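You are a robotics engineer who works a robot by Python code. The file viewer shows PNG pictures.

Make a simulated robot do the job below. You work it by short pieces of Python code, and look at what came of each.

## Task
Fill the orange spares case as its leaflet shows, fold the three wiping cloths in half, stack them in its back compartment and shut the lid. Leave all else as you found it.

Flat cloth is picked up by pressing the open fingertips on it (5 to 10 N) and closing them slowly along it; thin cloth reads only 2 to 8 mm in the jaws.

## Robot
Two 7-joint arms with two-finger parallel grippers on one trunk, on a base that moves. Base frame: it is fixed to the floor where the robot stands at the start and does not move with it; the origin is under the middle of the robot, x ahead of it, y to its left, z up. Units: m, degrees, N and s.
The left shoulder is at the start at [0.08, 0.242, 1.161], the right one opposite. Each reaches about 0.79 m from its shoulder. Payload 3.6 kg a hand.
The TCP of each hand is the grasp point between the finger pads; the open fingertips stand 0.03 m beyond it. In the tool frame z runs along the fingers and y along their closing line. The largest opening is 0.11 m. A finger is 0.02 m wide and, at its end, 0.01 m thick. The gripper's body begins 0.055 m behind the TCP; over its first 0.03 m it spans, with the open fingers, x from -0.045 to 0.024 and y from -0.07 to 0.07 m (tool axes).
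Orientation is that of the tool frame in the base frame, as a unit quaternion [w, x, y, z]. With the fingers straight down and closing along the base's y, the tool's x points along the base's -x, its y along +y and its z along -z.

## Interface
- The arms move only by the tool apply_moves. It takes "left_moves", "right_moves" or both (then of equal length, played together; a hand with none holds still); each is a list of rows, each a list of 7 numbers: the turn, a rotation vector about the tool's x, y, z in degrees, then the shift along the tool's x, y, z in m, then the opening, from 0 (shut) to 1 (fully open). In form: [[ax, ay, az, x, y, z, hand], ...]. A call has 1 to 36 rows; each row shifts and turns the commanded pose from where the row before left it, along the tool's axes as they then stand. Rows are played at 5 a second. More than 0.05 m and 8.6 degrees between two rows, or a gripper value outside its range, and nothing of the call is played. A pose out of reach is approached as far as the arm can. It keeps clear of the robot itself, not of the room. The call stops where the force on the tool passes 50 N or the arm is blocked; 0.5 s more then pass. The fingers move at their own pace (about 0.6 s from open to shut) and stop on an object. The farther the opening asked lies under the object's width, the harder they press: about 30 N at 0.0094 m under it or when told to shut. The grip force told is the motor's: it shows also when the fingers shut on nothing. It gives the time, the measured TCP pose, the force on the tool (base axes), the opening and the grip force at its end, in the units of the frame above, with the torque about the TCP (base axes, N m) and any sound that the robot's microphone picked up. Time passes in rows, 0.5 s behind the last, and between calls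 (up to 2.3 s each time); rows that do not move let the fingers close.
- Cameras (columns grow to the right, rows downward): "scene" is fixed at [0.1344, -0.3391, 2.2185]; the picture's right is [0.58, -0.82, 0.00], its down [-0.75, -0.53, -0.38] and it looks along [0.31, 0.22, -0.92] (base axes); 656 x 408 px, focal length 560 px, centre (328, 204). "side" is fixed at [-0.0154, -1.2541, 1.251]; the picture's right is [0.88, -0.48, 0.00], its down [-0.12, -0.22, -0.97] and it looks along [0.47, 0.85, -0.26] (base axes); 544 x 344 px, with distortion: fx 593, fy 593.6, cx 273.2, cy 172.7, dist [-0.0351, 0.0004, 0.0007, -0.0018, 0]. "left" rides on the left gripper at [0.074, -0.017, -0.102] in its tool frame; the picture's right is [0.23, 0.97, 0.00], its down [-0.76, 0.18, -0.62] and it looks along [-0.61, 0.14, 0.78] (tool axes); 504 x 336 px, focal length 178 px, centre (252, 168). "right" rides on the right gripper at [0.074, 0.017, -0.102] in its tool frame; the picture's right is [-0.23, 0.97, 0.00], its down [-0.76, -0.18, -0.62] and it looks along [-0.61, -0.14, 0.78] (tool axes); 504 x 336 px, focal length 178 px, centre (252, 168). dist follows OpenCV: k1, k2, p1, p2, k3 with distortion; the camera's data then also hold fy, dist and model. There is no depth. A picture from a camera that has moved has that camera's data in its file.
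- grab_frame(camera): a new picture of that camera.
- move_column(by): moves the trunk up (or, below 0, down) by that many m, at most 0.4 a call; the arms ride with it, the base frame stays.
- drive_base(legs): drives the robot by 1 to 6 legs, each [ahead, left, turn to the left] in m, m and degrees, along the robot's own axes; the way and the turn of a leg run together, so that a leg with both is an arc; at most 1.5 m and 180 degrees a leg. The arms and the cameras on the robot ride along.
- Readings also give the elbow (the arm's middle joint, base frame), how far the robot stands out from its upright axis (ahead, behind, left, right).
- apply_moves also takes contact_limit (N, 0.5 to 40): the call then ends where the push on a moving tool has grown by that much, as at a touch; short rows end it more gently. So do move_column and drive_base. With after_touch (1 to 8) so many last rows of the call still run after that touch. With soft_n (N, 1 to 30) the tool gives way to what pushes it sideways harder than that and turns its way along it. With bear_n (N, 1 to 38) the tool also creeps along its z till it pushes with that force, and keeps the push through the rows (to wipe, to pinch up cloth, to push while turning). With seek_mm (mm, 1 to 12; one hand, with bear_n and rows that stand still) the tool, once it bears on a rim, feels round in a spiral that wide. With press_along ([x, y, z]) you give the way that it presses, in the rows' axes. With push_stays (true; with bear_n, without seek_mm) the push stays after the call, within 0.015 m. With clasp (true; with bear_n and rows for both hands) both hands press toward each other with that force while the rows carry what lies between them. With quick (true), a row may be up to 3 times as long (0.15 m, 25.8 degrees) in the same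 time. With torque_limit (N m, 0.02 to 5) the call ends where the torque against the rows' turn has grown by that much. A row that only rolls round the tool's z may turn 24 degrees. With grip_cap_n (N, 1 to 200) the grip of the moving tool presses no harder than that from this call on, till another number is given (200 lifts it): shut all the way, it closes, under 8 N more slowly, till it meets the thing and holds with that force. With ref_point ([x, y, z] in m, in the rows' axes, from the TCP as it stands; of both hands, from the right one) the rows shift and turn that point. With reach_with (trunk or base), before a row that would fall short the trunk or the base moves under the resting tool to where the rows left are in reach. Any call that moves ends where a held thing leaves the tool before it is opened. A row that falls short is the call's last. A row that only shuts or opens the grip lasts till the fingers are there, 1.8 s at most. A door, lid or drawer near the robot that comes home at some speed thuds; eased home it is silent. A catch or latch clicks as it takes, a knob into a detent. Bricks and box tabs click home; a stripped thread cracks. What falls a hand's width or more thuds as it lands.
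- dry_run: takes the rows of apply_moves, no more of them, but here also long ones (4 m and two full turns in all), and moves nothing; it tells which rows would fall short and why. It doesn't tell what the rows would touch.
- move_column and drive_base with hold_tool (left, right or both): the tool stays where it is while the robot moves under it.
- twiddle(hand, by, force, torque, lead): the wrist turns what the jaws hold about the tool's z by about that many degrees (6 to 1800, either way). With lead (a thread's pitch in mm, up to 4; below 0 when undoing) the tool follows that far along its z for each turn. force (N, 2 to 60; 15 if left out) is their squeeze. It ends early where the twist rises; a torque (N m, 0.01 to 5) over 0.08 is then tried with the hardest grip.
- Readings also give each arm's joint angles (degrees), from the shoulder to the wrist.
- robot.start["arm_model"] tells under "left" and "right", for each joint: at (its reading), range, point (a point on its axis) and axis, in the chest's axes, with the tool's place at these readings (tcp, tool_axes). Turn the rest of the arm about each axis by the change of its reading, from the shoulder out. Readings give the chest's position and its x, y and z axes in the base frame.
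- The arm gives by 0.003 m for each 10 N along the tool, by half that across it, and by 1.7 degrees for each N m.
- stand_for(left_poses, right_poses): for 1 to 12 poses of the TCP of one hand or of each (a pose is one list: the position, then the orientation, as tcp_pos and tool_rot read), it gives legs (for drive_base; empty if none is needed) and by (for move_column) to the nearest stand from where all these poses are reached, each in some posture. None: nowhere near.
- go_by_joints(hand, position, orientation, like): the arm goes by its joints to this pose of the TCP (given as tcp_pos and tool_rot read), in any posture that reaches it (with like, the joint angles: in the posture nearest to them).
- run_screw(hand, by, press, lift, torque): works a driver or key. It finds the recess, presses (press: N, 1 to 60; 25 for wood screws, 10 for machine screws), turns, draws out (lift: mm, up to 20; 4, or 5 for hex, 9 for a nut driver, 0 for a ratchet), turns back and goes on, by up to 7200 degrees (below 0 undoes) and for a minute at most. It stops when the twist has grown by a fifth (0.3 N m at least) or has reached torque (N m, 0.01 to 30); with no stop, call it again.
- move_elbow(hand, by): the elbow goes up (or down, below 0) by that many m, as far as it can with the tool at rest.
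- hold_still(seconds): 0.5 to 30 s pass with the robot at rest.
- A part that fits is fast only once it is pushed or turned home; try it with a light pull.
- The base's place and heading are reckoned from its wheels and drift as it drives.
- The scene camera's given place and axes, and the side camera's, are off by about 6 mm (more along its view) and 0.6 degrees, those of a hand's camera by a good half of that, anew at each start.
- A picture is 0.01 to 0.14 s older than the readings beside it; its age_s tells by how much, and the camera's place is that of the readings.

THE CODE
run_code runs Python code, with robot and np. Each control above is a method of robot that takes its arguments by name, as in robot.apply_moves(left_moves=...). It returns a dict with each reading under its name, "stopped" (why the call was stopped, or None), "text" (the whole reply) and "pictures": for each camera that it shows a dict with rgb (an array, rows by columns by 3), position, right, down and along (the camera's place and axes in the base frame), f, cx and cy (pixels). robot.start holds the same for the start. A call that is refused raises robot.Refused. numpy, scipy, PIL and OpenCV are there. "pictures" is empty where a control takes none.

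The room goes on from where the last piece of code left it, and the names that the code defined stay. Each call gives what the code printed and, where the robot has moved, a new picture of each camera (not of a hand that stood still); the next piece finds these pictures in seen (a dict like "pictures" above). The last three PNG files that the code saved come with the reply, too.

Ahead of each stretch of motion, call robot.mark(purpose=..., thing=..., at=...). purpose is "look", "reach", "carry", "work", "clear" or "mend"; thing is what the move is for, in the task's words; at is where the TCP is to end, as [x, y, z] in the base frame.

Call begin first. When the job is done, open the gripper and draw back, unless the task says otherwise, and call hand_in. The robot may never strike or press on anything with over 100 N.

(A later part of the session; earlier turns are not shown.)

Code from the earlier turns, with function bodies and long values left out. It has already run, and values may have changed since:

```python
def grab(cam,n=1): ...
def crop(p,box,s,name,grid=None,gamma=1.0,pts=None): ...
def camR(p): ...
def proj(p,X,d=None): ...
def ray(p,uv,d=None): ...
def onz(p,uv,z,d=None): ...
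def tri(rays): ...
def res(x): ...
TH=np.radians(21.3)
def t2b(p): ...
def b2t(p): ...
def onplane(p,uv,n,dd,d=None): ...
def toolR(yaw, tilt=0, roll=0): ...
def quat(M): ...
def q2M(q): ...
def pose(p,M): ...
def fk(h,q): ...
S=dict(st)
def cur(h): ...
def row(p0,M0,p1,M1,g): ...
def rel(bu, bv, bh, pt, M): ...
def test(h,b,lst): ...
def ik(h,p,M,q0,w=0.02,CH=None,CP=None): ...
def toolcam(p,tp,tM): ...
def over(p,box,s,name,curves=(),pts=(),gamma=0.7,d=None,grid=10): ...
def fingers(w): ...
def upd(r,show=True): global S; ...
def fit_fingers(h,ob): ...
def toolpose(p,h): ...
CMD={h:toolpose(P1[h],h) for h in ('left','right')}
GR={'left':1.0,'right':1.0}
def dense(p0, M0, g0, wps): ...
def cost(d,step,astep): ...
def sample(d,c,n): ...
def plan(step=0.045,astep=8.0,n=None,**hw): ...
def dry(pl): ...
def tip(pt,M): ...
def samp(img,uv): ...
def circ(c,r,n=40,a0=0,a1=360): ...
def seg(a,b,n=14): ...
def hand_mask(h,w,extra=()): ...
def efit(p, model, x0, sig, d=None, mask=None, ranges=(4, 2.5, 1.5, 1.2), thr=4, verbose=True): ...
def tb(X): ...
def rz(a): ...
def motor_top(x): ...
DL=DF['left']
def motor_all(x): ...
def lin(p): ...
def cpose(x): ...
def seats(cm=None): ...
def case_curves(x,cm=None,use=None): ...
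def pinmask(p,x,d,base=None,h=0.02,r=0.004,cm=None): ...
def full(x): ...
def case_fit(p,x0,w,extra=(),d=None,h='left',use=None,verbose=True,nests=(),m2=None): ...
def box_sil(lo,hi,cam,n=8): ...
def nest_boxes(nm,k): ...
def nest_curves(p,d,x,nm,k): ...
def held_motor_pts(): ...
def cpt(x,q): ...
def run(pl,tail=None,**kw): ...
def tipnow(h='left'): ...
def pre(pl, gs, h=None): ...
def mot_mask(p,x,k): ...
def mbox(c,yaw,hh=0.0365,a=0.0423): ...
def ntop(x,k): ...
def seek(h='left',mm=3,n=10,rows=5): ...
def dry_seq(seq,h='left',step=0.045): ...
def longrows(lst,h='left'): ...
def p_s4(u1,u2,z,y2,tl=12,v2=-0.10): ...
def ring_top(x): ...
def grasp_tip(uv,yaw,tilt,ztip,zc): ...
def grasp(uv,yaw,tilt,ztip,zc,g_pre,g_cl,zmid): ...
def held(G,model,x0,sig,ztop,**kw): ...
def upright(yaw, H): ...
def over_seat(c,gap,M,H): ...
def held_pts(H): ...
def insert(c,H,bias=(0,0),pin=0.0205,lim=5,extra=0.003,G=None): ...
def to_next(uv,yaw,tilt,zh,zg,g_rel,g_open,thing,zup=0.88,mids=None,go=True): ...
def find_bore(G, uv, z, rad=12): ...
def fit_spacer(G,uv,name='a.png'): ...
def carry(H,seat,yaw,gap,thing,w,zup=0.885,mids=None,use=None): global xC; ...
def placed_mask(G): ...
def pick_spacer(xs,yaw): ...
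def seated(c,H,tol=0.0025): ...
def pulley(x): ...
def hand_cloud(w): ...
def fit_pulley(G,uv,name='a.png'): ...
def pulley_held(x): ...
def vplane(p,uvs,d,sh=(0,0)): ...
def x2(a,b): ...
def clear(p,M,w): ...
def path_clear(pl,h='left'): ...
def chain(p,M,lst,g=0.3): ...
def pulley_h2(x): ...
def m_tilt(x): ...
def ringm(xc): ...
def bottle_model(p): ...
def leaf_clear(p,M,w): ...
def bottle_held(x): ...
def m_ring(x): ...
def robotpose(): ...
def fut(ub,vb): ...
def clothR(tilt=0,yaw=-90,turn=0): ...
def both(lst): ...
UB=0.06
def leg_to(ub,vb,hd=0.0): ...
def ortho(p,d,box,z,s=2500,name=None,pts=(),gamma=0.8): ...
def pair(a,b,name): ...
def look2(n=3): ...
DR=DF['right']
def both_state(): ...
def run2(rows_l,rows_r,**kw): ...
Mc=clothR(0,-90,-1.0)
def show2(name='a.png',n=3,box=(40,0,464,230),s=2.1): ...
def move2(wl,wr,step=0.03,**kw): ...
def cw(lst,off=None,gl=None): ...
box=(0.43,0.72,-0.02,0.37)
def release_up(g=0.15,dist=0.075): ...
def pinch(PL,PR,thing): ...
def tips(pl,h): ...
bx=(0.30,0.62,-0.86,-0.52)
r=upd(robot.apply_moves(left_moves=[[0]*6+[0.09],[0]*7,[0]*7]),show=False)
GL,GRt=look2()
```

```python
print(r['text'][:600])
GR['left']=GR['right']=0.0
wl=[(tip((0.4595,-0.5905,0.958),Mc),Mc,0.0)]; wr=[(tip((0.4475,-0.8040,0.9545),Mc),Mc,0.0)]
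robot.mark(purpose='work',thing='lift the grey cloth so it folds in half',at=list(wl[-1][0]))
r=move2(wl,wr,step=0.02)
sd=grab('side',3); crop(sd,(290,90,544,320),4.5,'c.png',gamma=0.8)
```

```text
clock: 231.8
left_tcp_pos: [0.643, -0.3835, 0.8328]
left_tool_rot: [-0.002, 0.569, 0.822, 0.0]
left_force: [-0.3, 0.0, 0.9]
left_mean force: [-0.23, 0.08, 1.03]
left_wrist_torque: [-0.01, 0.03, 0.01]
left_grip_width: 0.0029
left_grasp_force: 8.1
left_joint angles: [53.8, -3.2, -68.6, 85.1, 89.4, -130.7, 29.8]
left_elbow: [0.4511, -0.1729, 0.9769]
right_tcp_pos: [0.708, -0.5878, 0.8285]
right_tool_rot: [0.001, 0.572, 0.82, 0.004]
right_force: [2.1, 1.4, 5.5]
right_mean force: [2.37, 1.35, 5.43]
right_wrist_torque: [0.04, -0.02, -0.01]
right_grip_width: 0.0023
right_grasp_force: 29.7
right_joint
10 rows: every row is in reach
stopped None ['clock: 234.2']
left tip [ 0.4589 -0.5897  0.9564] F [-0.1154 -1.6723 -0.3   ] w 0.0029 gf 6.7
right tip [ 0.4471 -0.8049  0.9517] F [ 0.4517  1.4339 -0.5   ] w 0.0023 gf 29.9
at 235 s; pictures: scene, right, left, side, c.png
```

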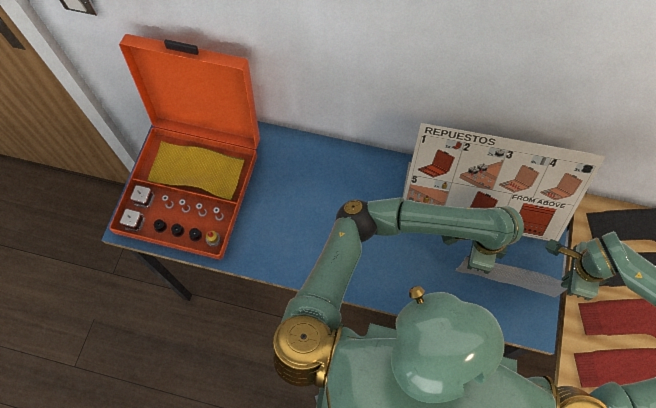

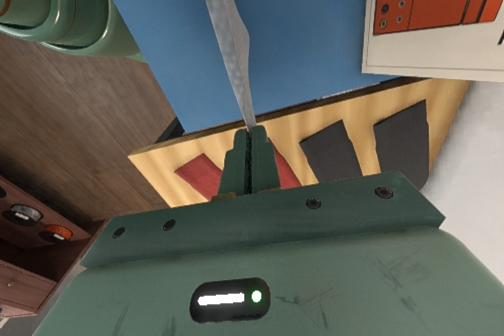

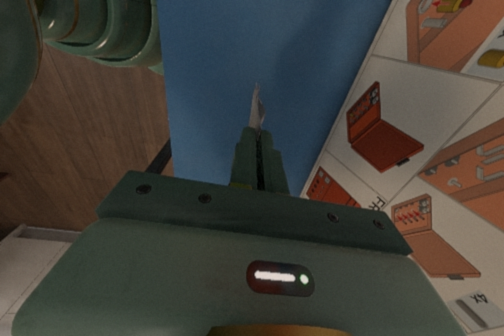

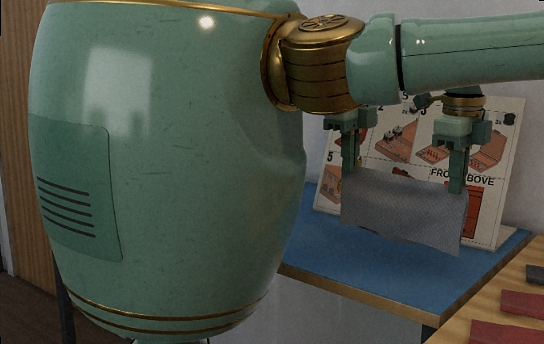

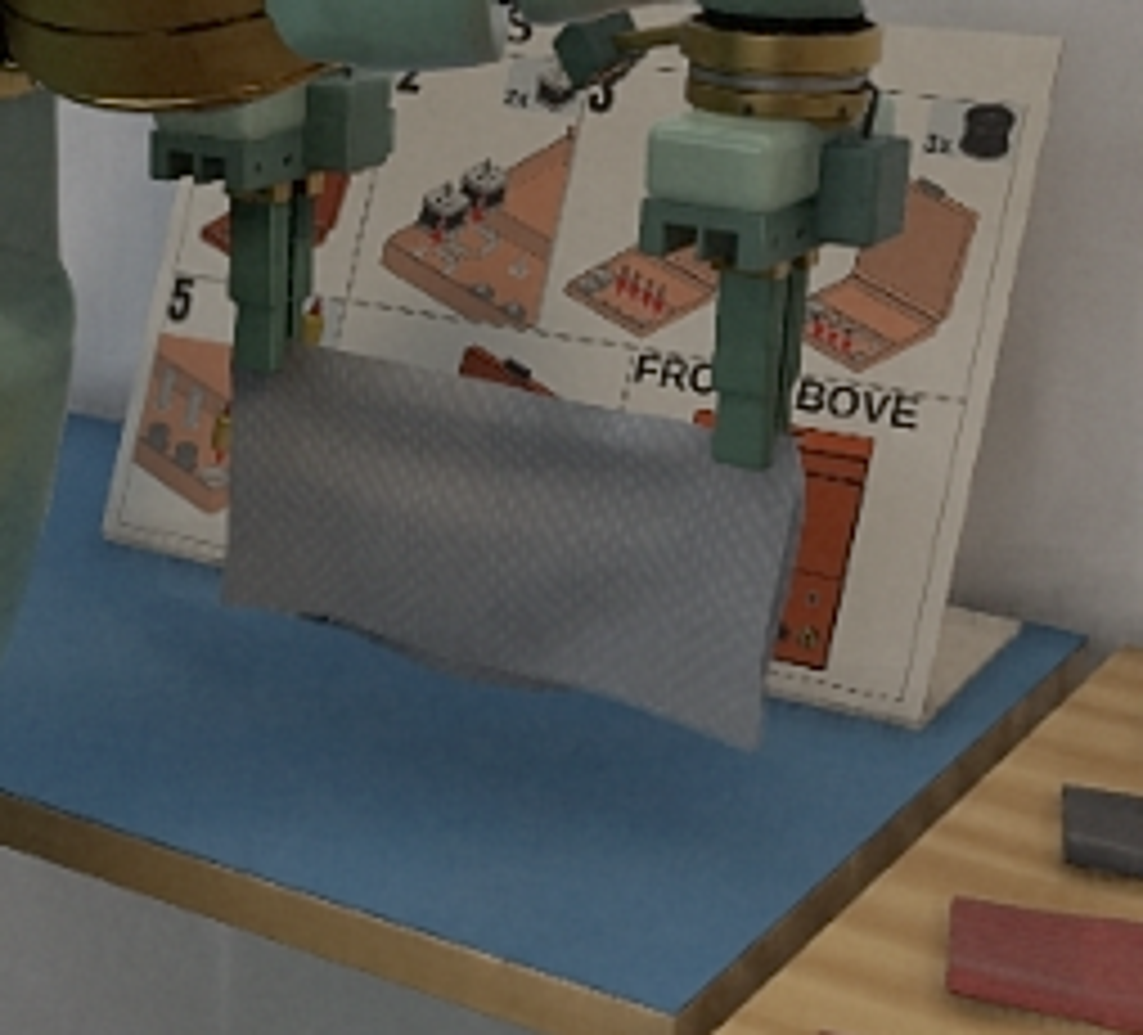

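```python
robot.mark(purpose='carry',thing='folded grey cloth to the back compartment',at=list(tip((0.61,0.288,0.962),clothR(20))))
r=upd(robot.drive_base(legs=[leg_to(UB,0.03)]),show=False); print(r['stopped'])
x,y,h0=S['robot x, y, heading']; print(b2t(np.array([x,y,0])).round(4),h0-np.degrees(TH))
GL,GRt=look2(); both_state()
bx2=(0.33,0.72,-0.08,0.20)
ortho(GL,DL,bx2,0.806,2400,'o.png')
OFF=np.array([-0.007,-0.2125,-0.0035])
wl,wr=cw([((0.585,0.03,0.966),8,0,0.08),((0.61,0.288,0.962),20,0,0.03)])
pl=plan(step=0.03,left=wl,right=wr); print(dry(pl),path_clear(pl,'left'),path_clear(pl,'right'))
a=tips(pl,'left'); b=tips(pl,'right'); print(np.c_[a,b,np.linalg.norm(a-b,axis=1)].round(4))
```

```text
None
[0.0492 0.0462 0.    ] 1.3000000000000007
left tip [ 0.4524 -0.0127  0.9559] F [-0.1564 -1.227  -0.6   ] w 0.0029 gf 7.8
right tip [ 0.4452 -0.2274  0.9515] F [ 0.2906  0.7454 -0.2   ] w 0.0023 gf 29.7
15 rows: every row is in reach
True [ 65. 158. 157.] [ 71. 165. 152.]
[[ 0.4661 -0.0083  0.9569  0.4589 -0.2228  0.9526  0.2147]
 [ 0.4935  0.0005  0.9589  0.4863 -0.2136  0.9548  0.2142]
 [ 0.5209  0.0094  0.961   0.5137 -0.2042  0.9571  0.2138]
 [ 0.5467  0.022   0.9629  0.5394 -0.1913  0.9591  0.2135]
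 [ 0.5677  0.0412  0.9642  0.5605 -0.1719  0.9606  0.2133]
 [ 0.582   0.0656  0.9648  0.5748 -0.1475  0.9612  0.2132]
 [ 0.5901  0.0926  0.9648  0.583  -0.1204  0.9613  0.2132]
 [ 0.5936  0.1204  0.9644  0.5866 -0.0925  0.9609  0.2131]
 [ 0.5964  0.1483  0.964   0.5893 -0.0645  0.9605  0.213 ]
 [ 0.5991  0.1763  0.9635  0.5921 -0.0365  0.9601  0.2129]
 [ 0.6018  0.2042  0.9631  0.5948 -0.0085  0.9596  0.2129]
 [ 0.6046  0.2321  0.9627  0.5975  0.0195  0.9592  0.2128]
 [ 0.6073  0.2601  0.9624  0.6003  0.0475  0.9589  0.2127]
 [ 0.6092  0.2796  0.9621  0.6022  0.0671  0.9586  0.2127]
 [ 0.61    0.288   0.962   0.603   0.0755  0.9585  0.2126]]
at 239 s; pictures: scene, right, left, side, o.png
```

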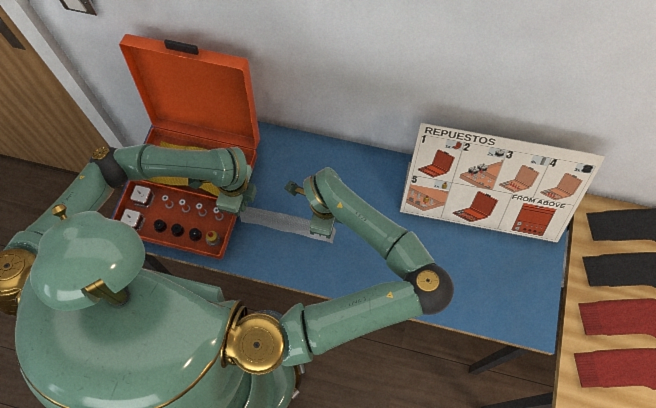

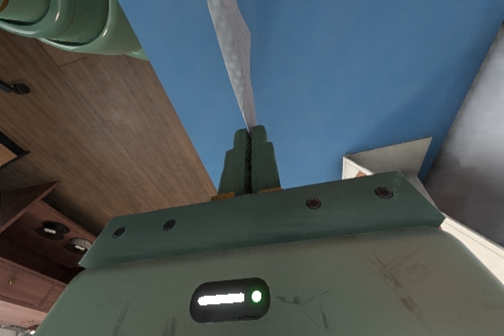

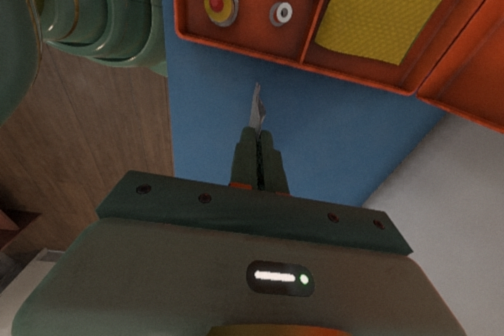

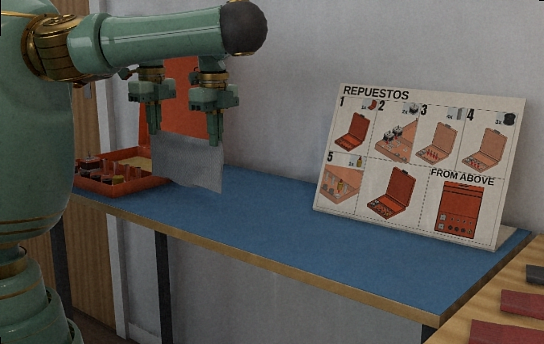

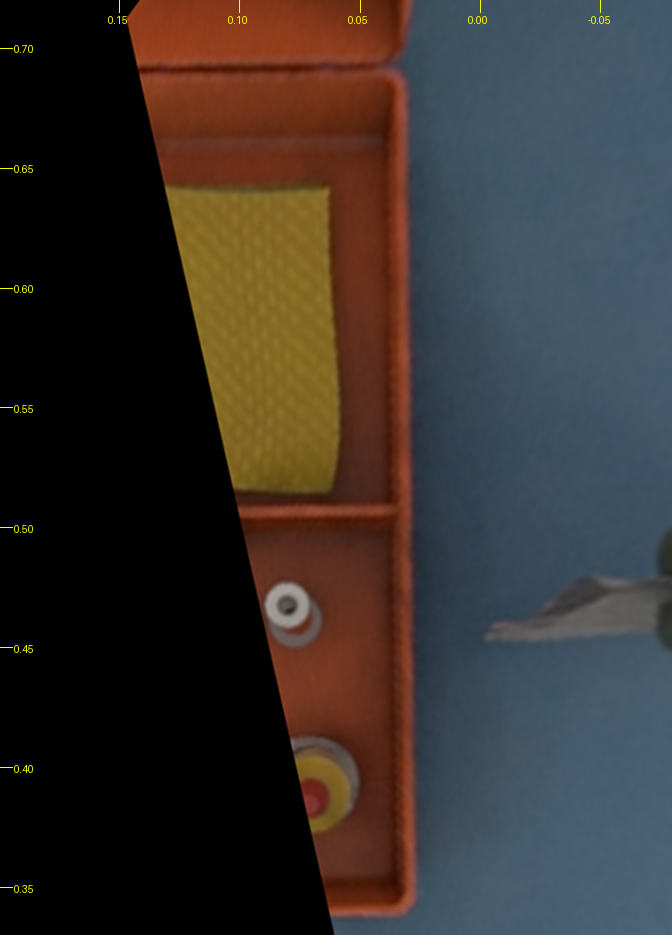

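```python
r=run2(pl[0]['left_moves'],pl[0]['right_moves'])
GL,GRt=look2()
pair(ortho(GL,DL,box,0.812,2200),ortho(GRt,DR,box,0.808,2200),'o.png')
sd=grab('side',3); crop(sd,(110,95,230,185),10,'c.png',grid=10,gamma=0.8)
```

```text
stopped None ['clock: 242.2']
left tip [0.6102 0.2878 0.9634] F [ 0.2021  0.2432 -0.1   ] w 0.0029 gf 7.7
right tip [0.6031 0.0748 0.958 ] F [-0.1863  0.0727 -0.5   ] w 0.0023 gf 29.9
at 242 s; pictures: scene, right, left, side, o.png, c.png
```

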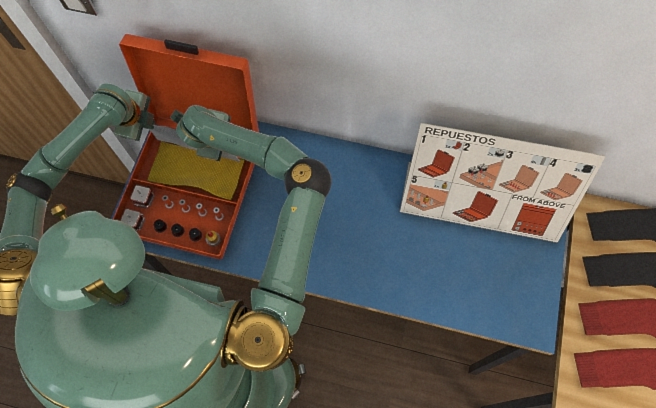

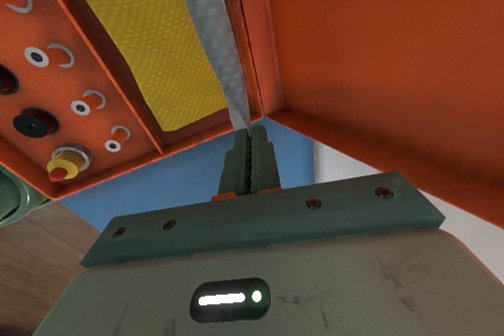

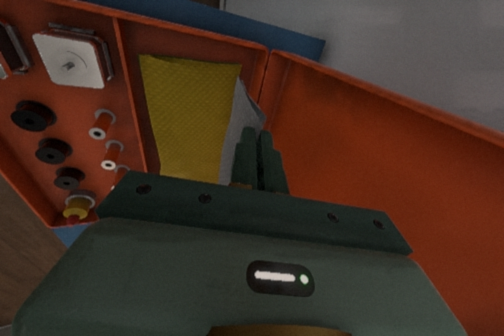

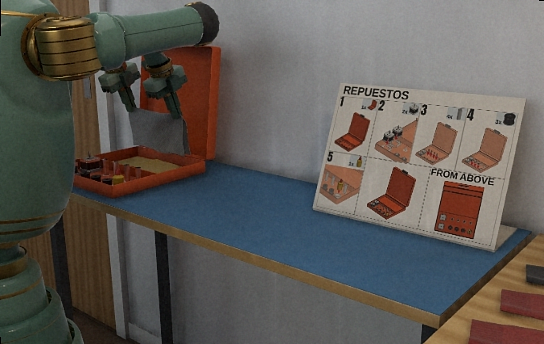

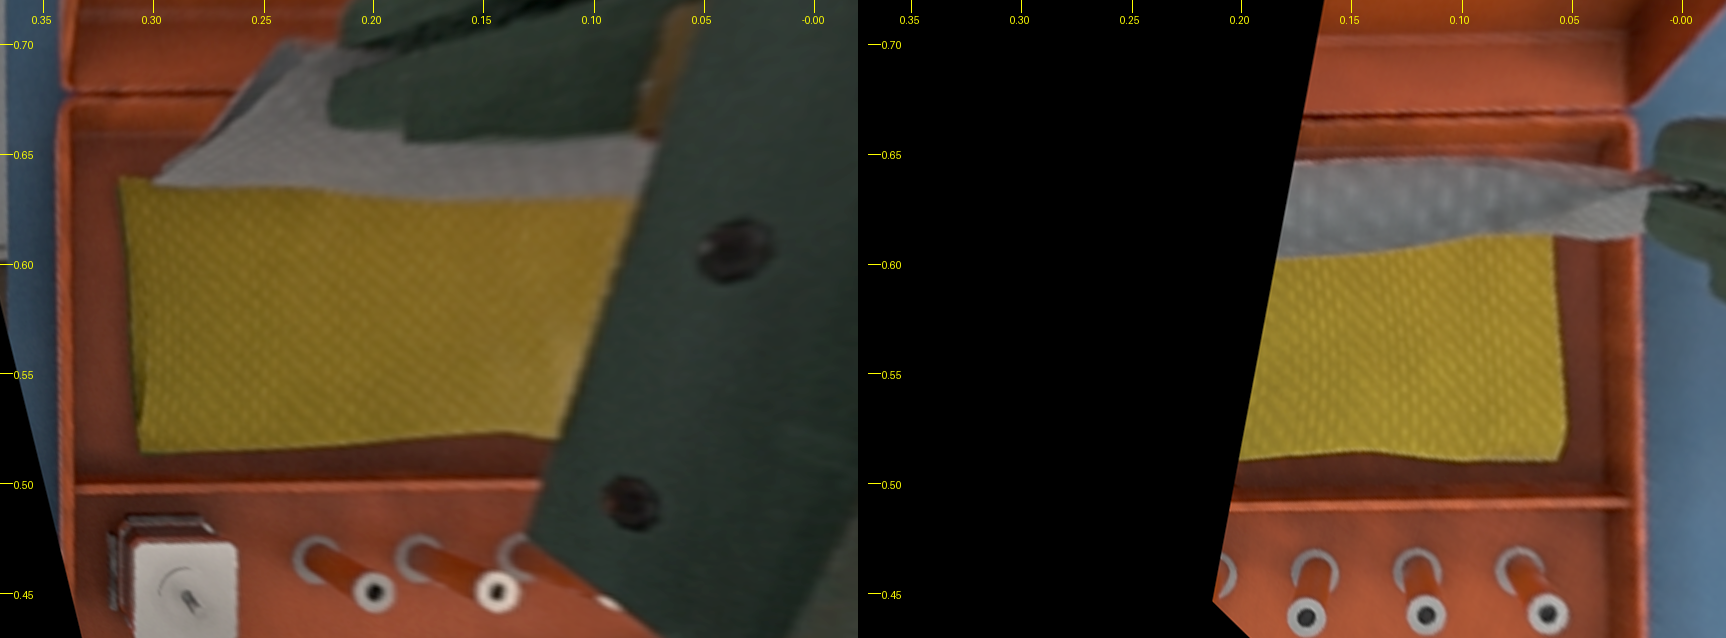

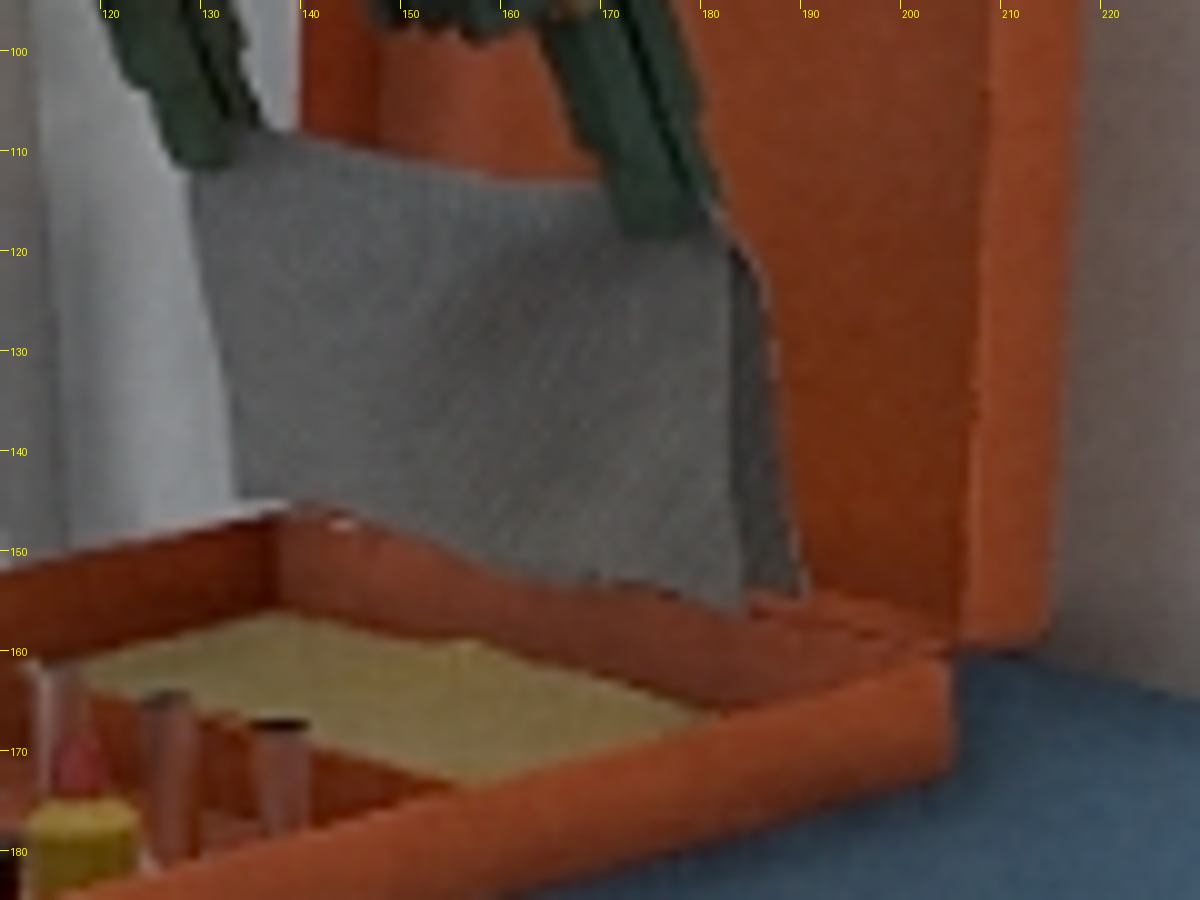

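```python
OFF=np.array([-0.0065,-0.213,-0.0035])
wl,wr=cw([((0.652,0.287,0.928),20,0,0.012),((0.529,0.287,0.8255),20,0,0.03)])
pl=plan(step=0.013,left=wl,right=wr); print(path_clear(pl,'left'),path_clear(pl,'right'))
robot.mark(purpose='carry',thing='folded grey cloth onto the stack',at=list(wl[-1][0]))
r=move2(wl,wr,step=0.013)
GL,GRt=look2()
pair(ortho(GL,DL,box,0.815,2200),ortho(GRt,DR,box,0.811,2200),'o.png')
sc=grab('scene',3); crop(sc,(135,115,265,215),9,'c2.png',gamma=0.8)
crop(grab('side',3),(90,125,210,195),10,'c.png',grid=10,gamma=0.7)
```

```text
[ 25. 122.  22.] [ 31. 129.  19.]
18 rows: every row is in reach
stopped None ['clock: 246.6']
left tip [0.5282 0.2862 0.8255] F [0.218 0.559 0.   ] w 0.0029 gf 7.7
right tip [0.5226 0.0734 0.822 ] F [ 0.2227  0.0205 -0.6   ] w 0.0023 gf 30.1
at 247 s; pictures: scene, right, left, side, o.png, c2.png, c.png
```

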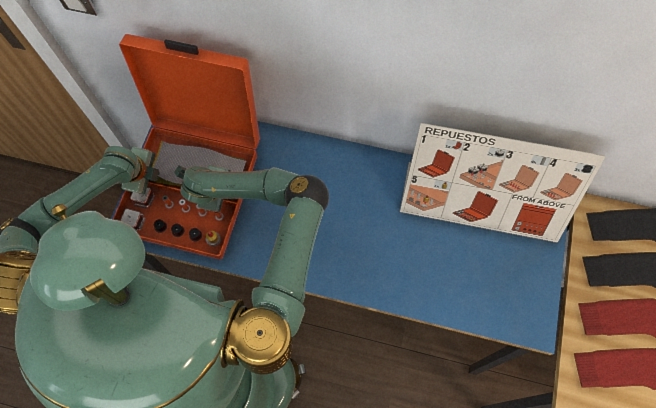

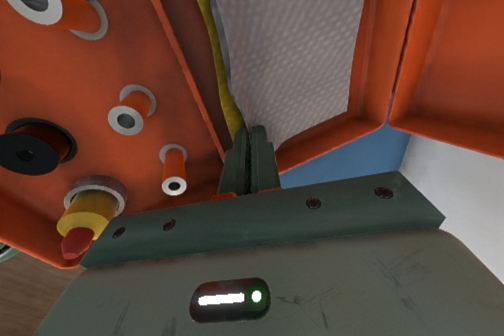

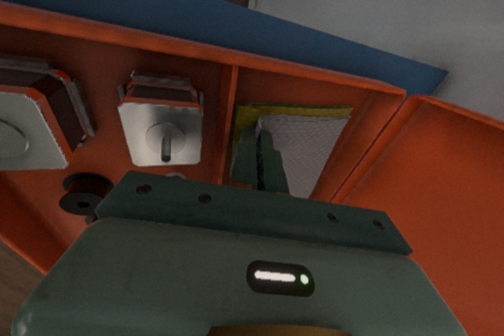

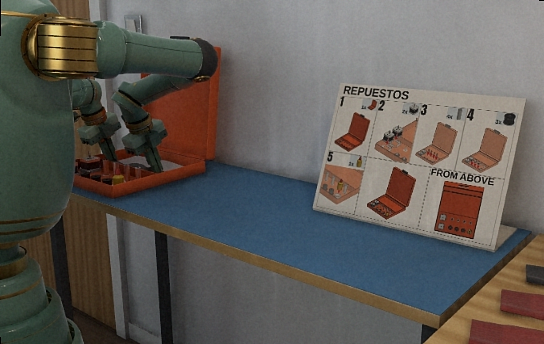

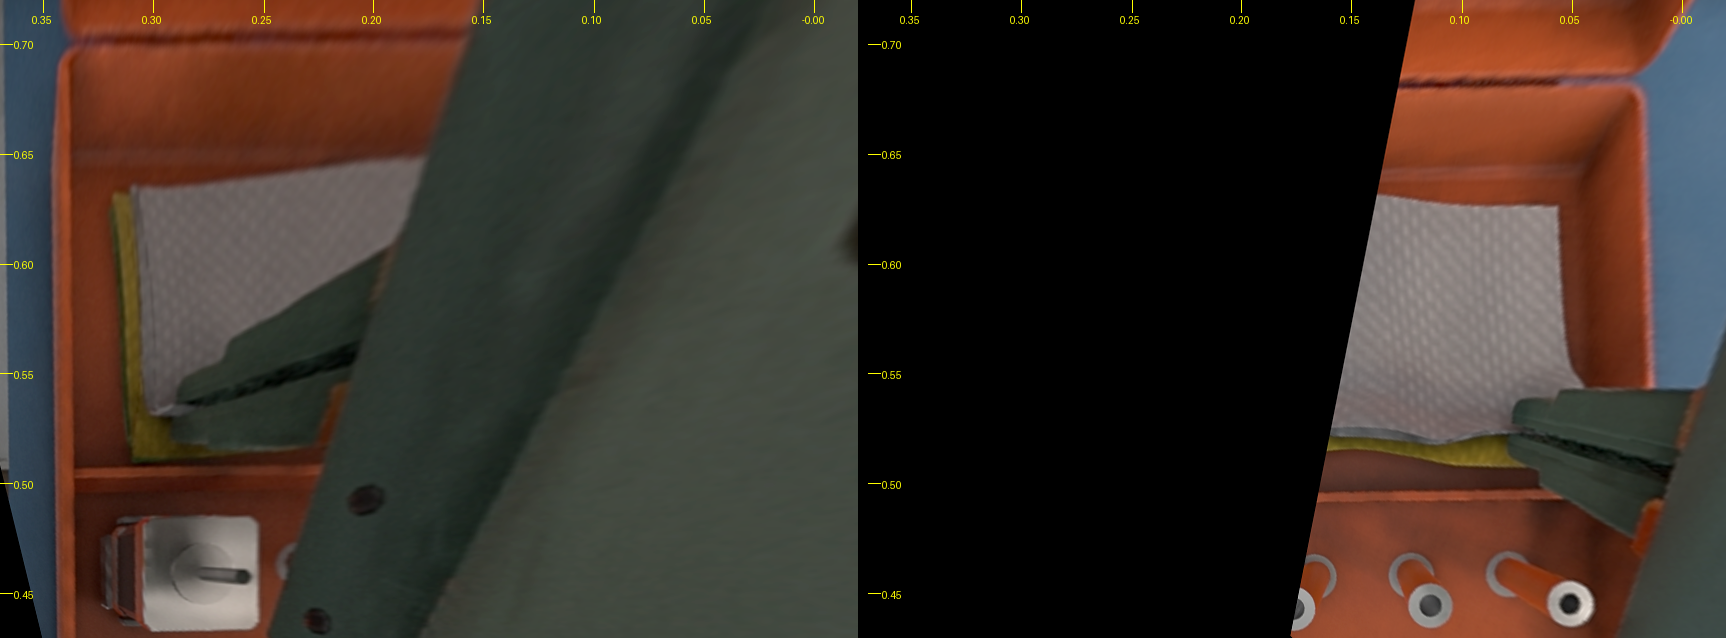

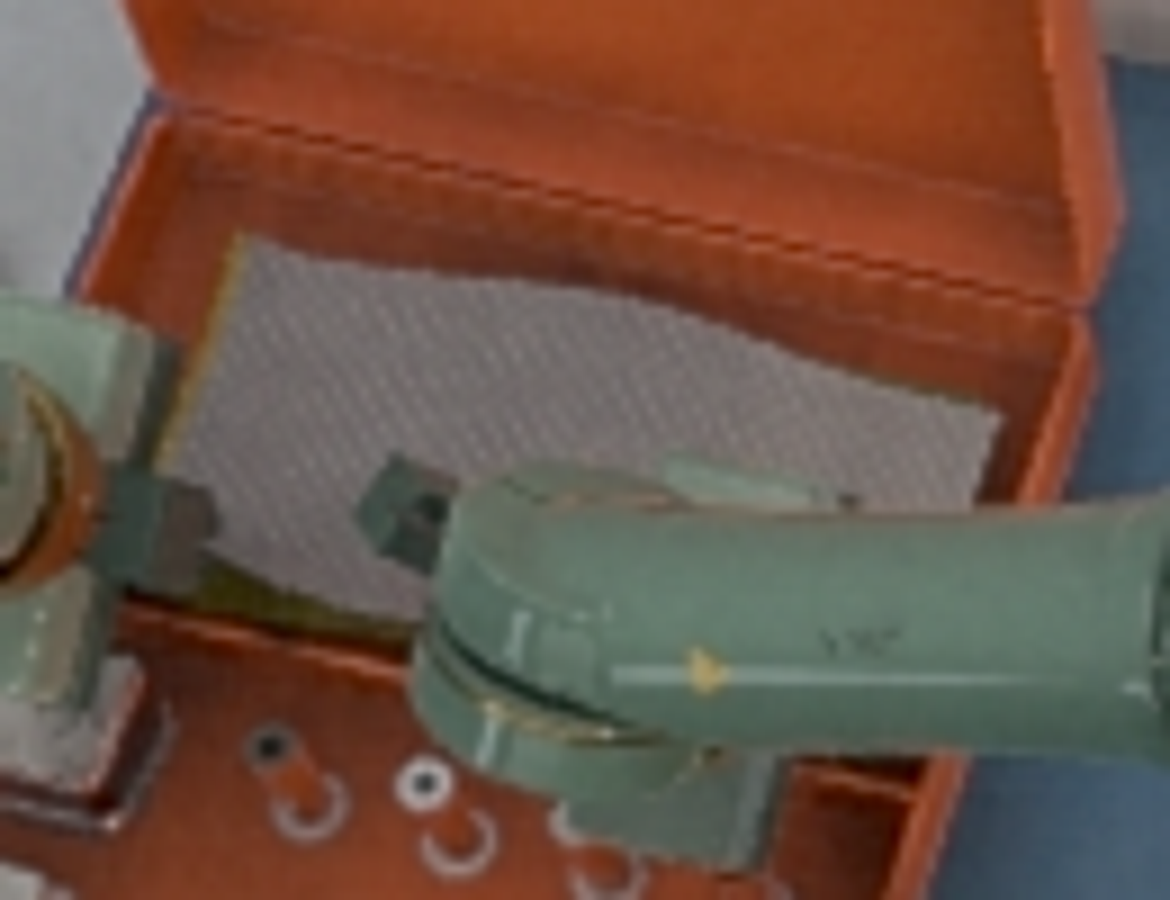

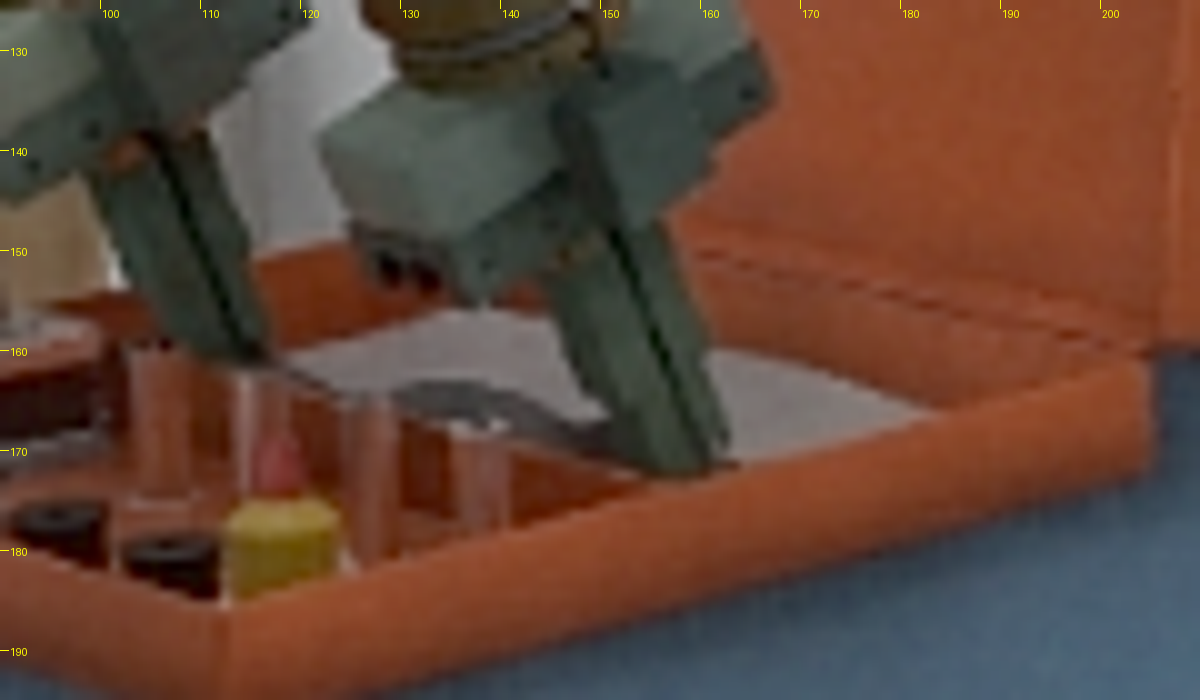

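```python
r=release_up()
GL,GRt=look2()
pair(ortho(GL,DL,box,0.815,2200),ortho(GRt,DR,box,0.811,2200),'o.png')
sc=grab('scene',3); crop(sc,(135,115,265,215),9,'c2.png',gamma=0.8)
sd=grab('side',4); crop(sd,(90,125,210,195),10,'c.png',grid=10,gamma=0.7)
```

```text
6 rows: every row is in reach
stopped None ['clock: 248.7']
left tip [0.5027 0.2863 0.8962] F [ 0.3158 -0.0158  0.2   ] w 0.0167 gf 0.1
right tip [0.4969 0.074  0.8928] F [ 0.2953  0.2069 -0.7   ] w 0.0164 gf 0.1
at 249 s; pictures: scene, right, left, side, o.png, c2.png, c.png
```

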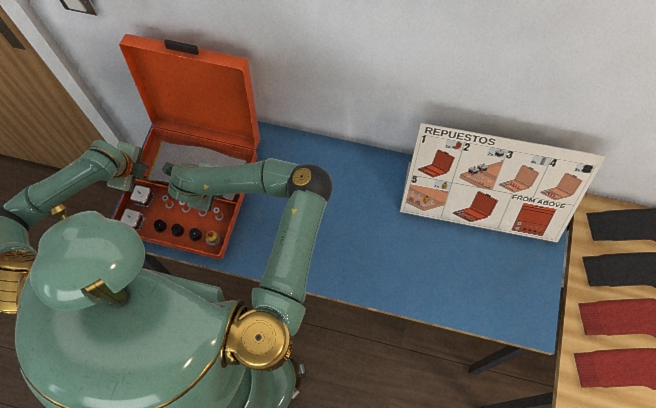

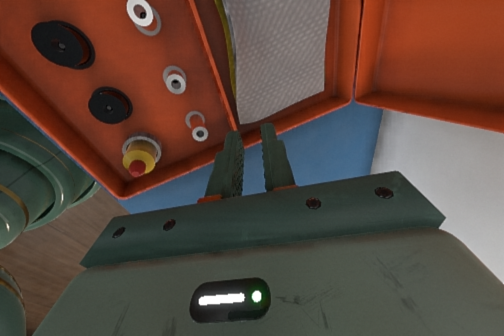

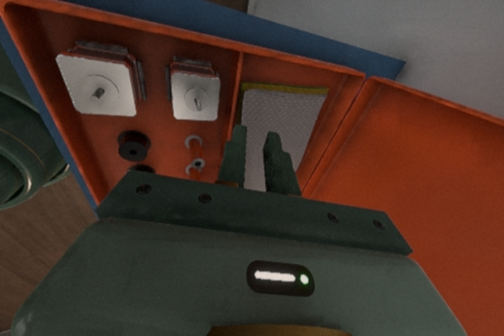

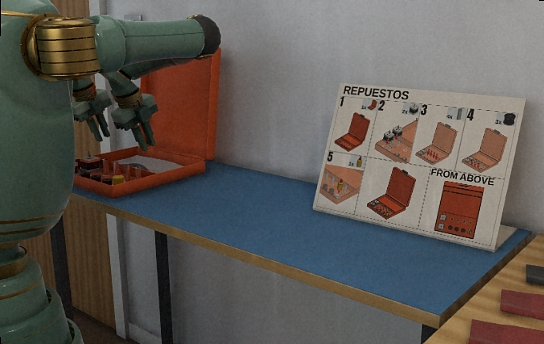

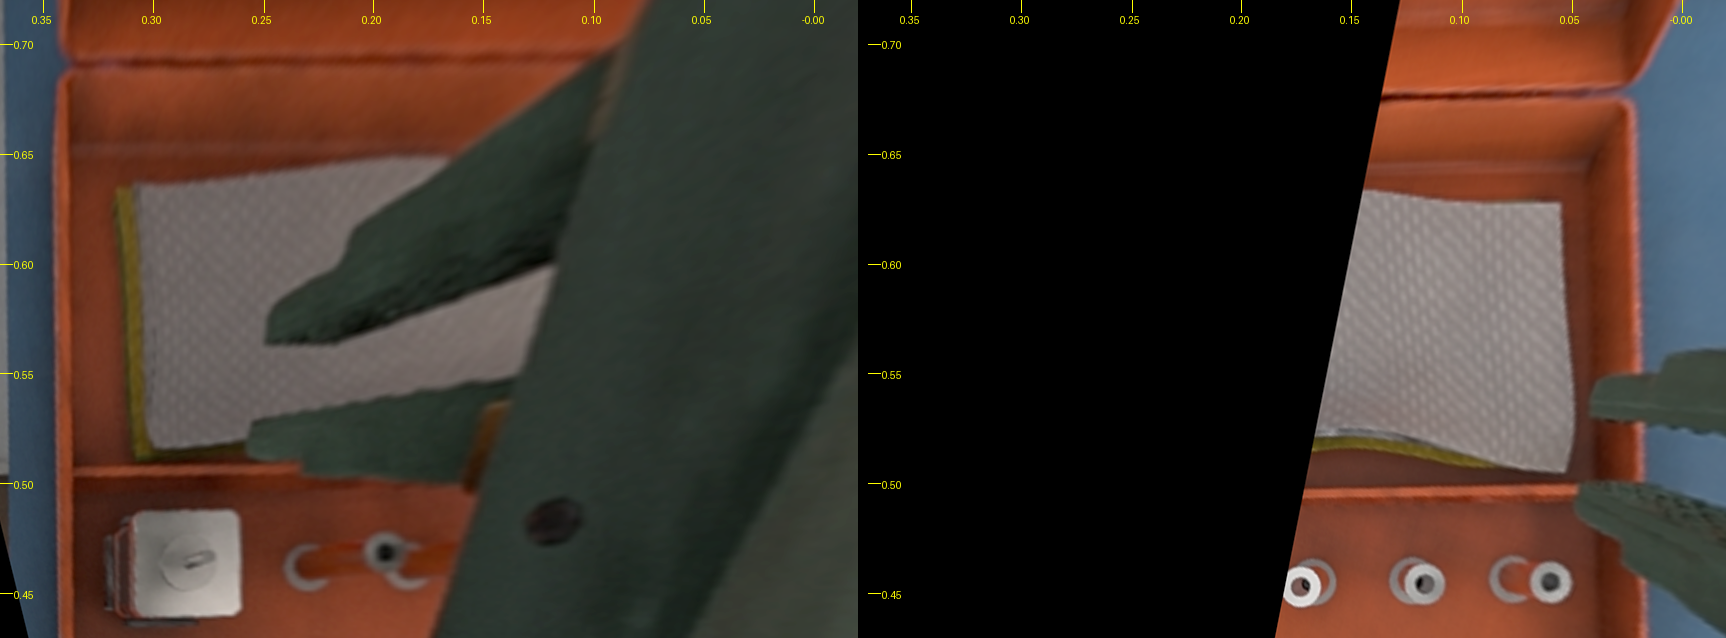

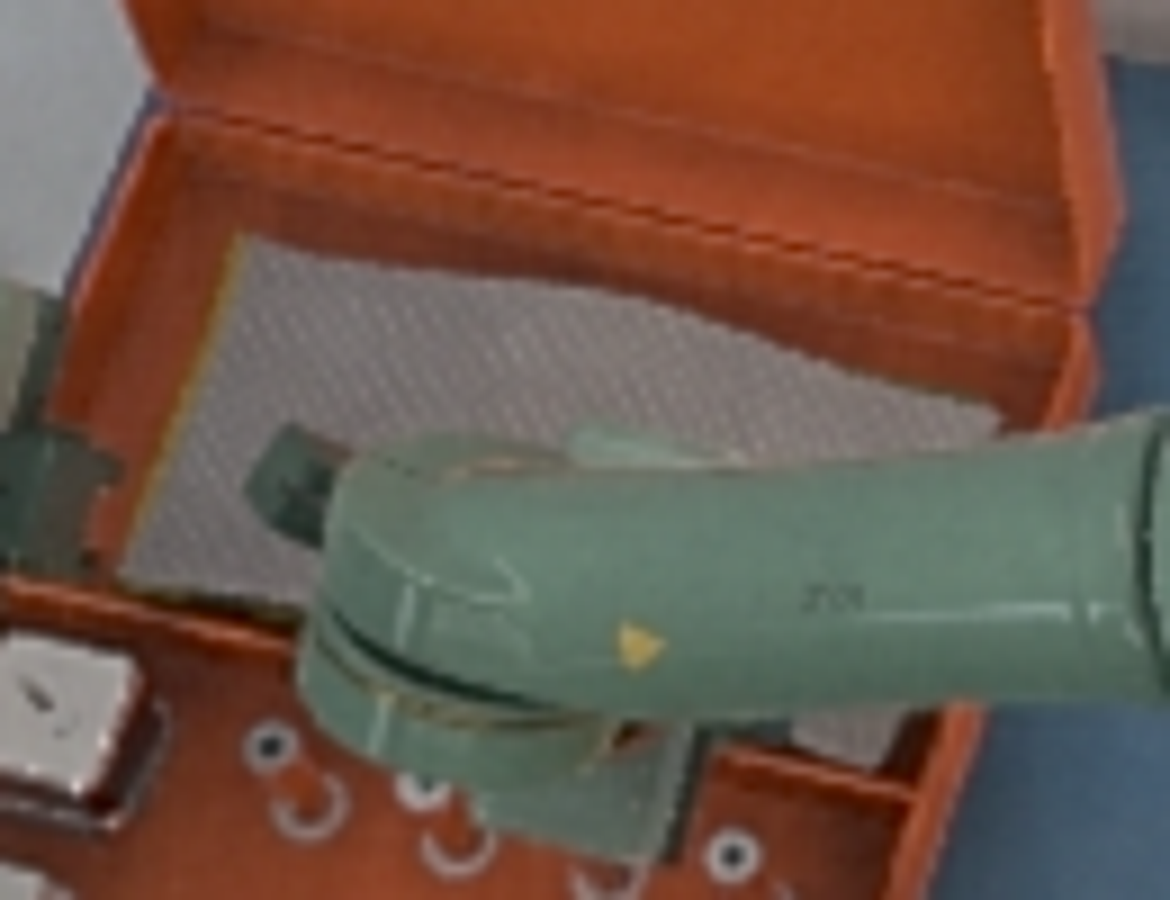

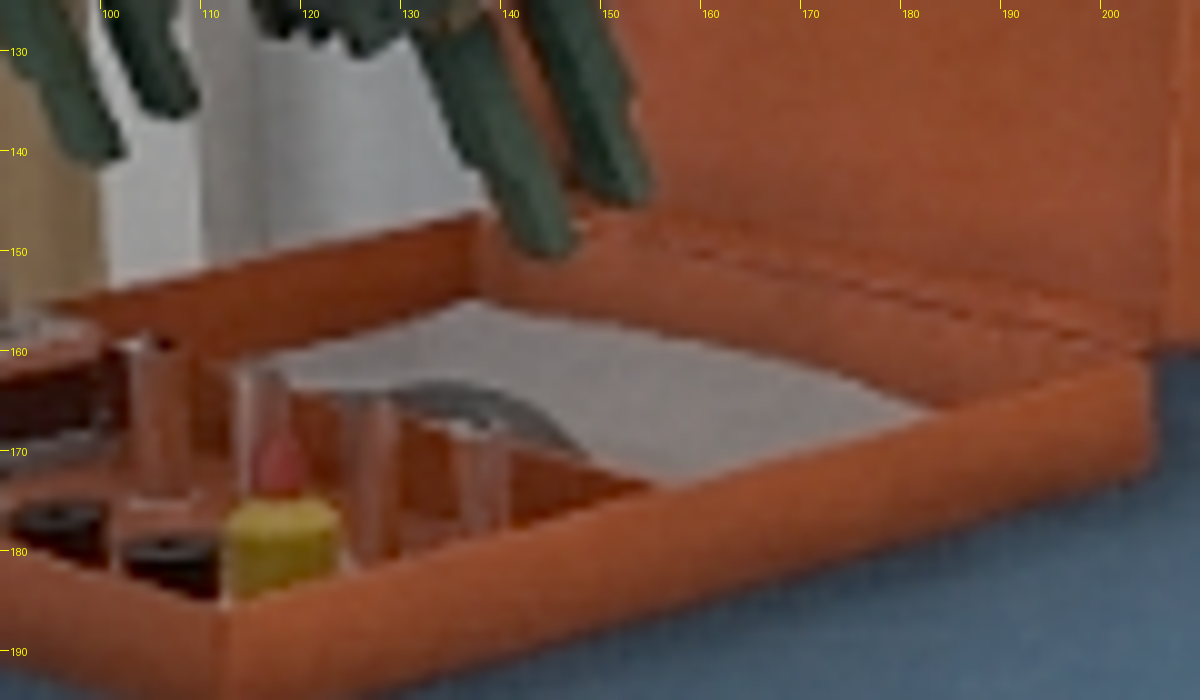

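```python
sc=grab('scene',8)
crop(sc,(110,25,270,105),9,'c.png',grid=10,gamma=0.6)
s0=robot.start['pictures']['side']
crop(s0,(125,30,235,100),12,'c2.png',grid=10,gamma=0.6)
crop(sc,(400,120,610,245),7,'c3.png',gamma=0.9)
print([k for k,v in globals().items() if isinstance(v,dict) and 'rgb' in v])
```

```text
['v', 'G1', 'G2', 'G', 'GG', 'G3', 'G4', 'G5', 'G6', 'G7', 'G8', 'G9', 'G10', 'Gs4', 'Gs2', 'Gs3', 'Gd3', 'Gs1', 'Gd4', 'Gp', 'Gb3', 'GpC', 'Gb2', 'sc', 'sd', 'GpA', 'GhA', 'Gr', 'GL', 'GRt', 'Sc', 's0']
at 249 s; pictures: c.png, c2.png, c3.png
```

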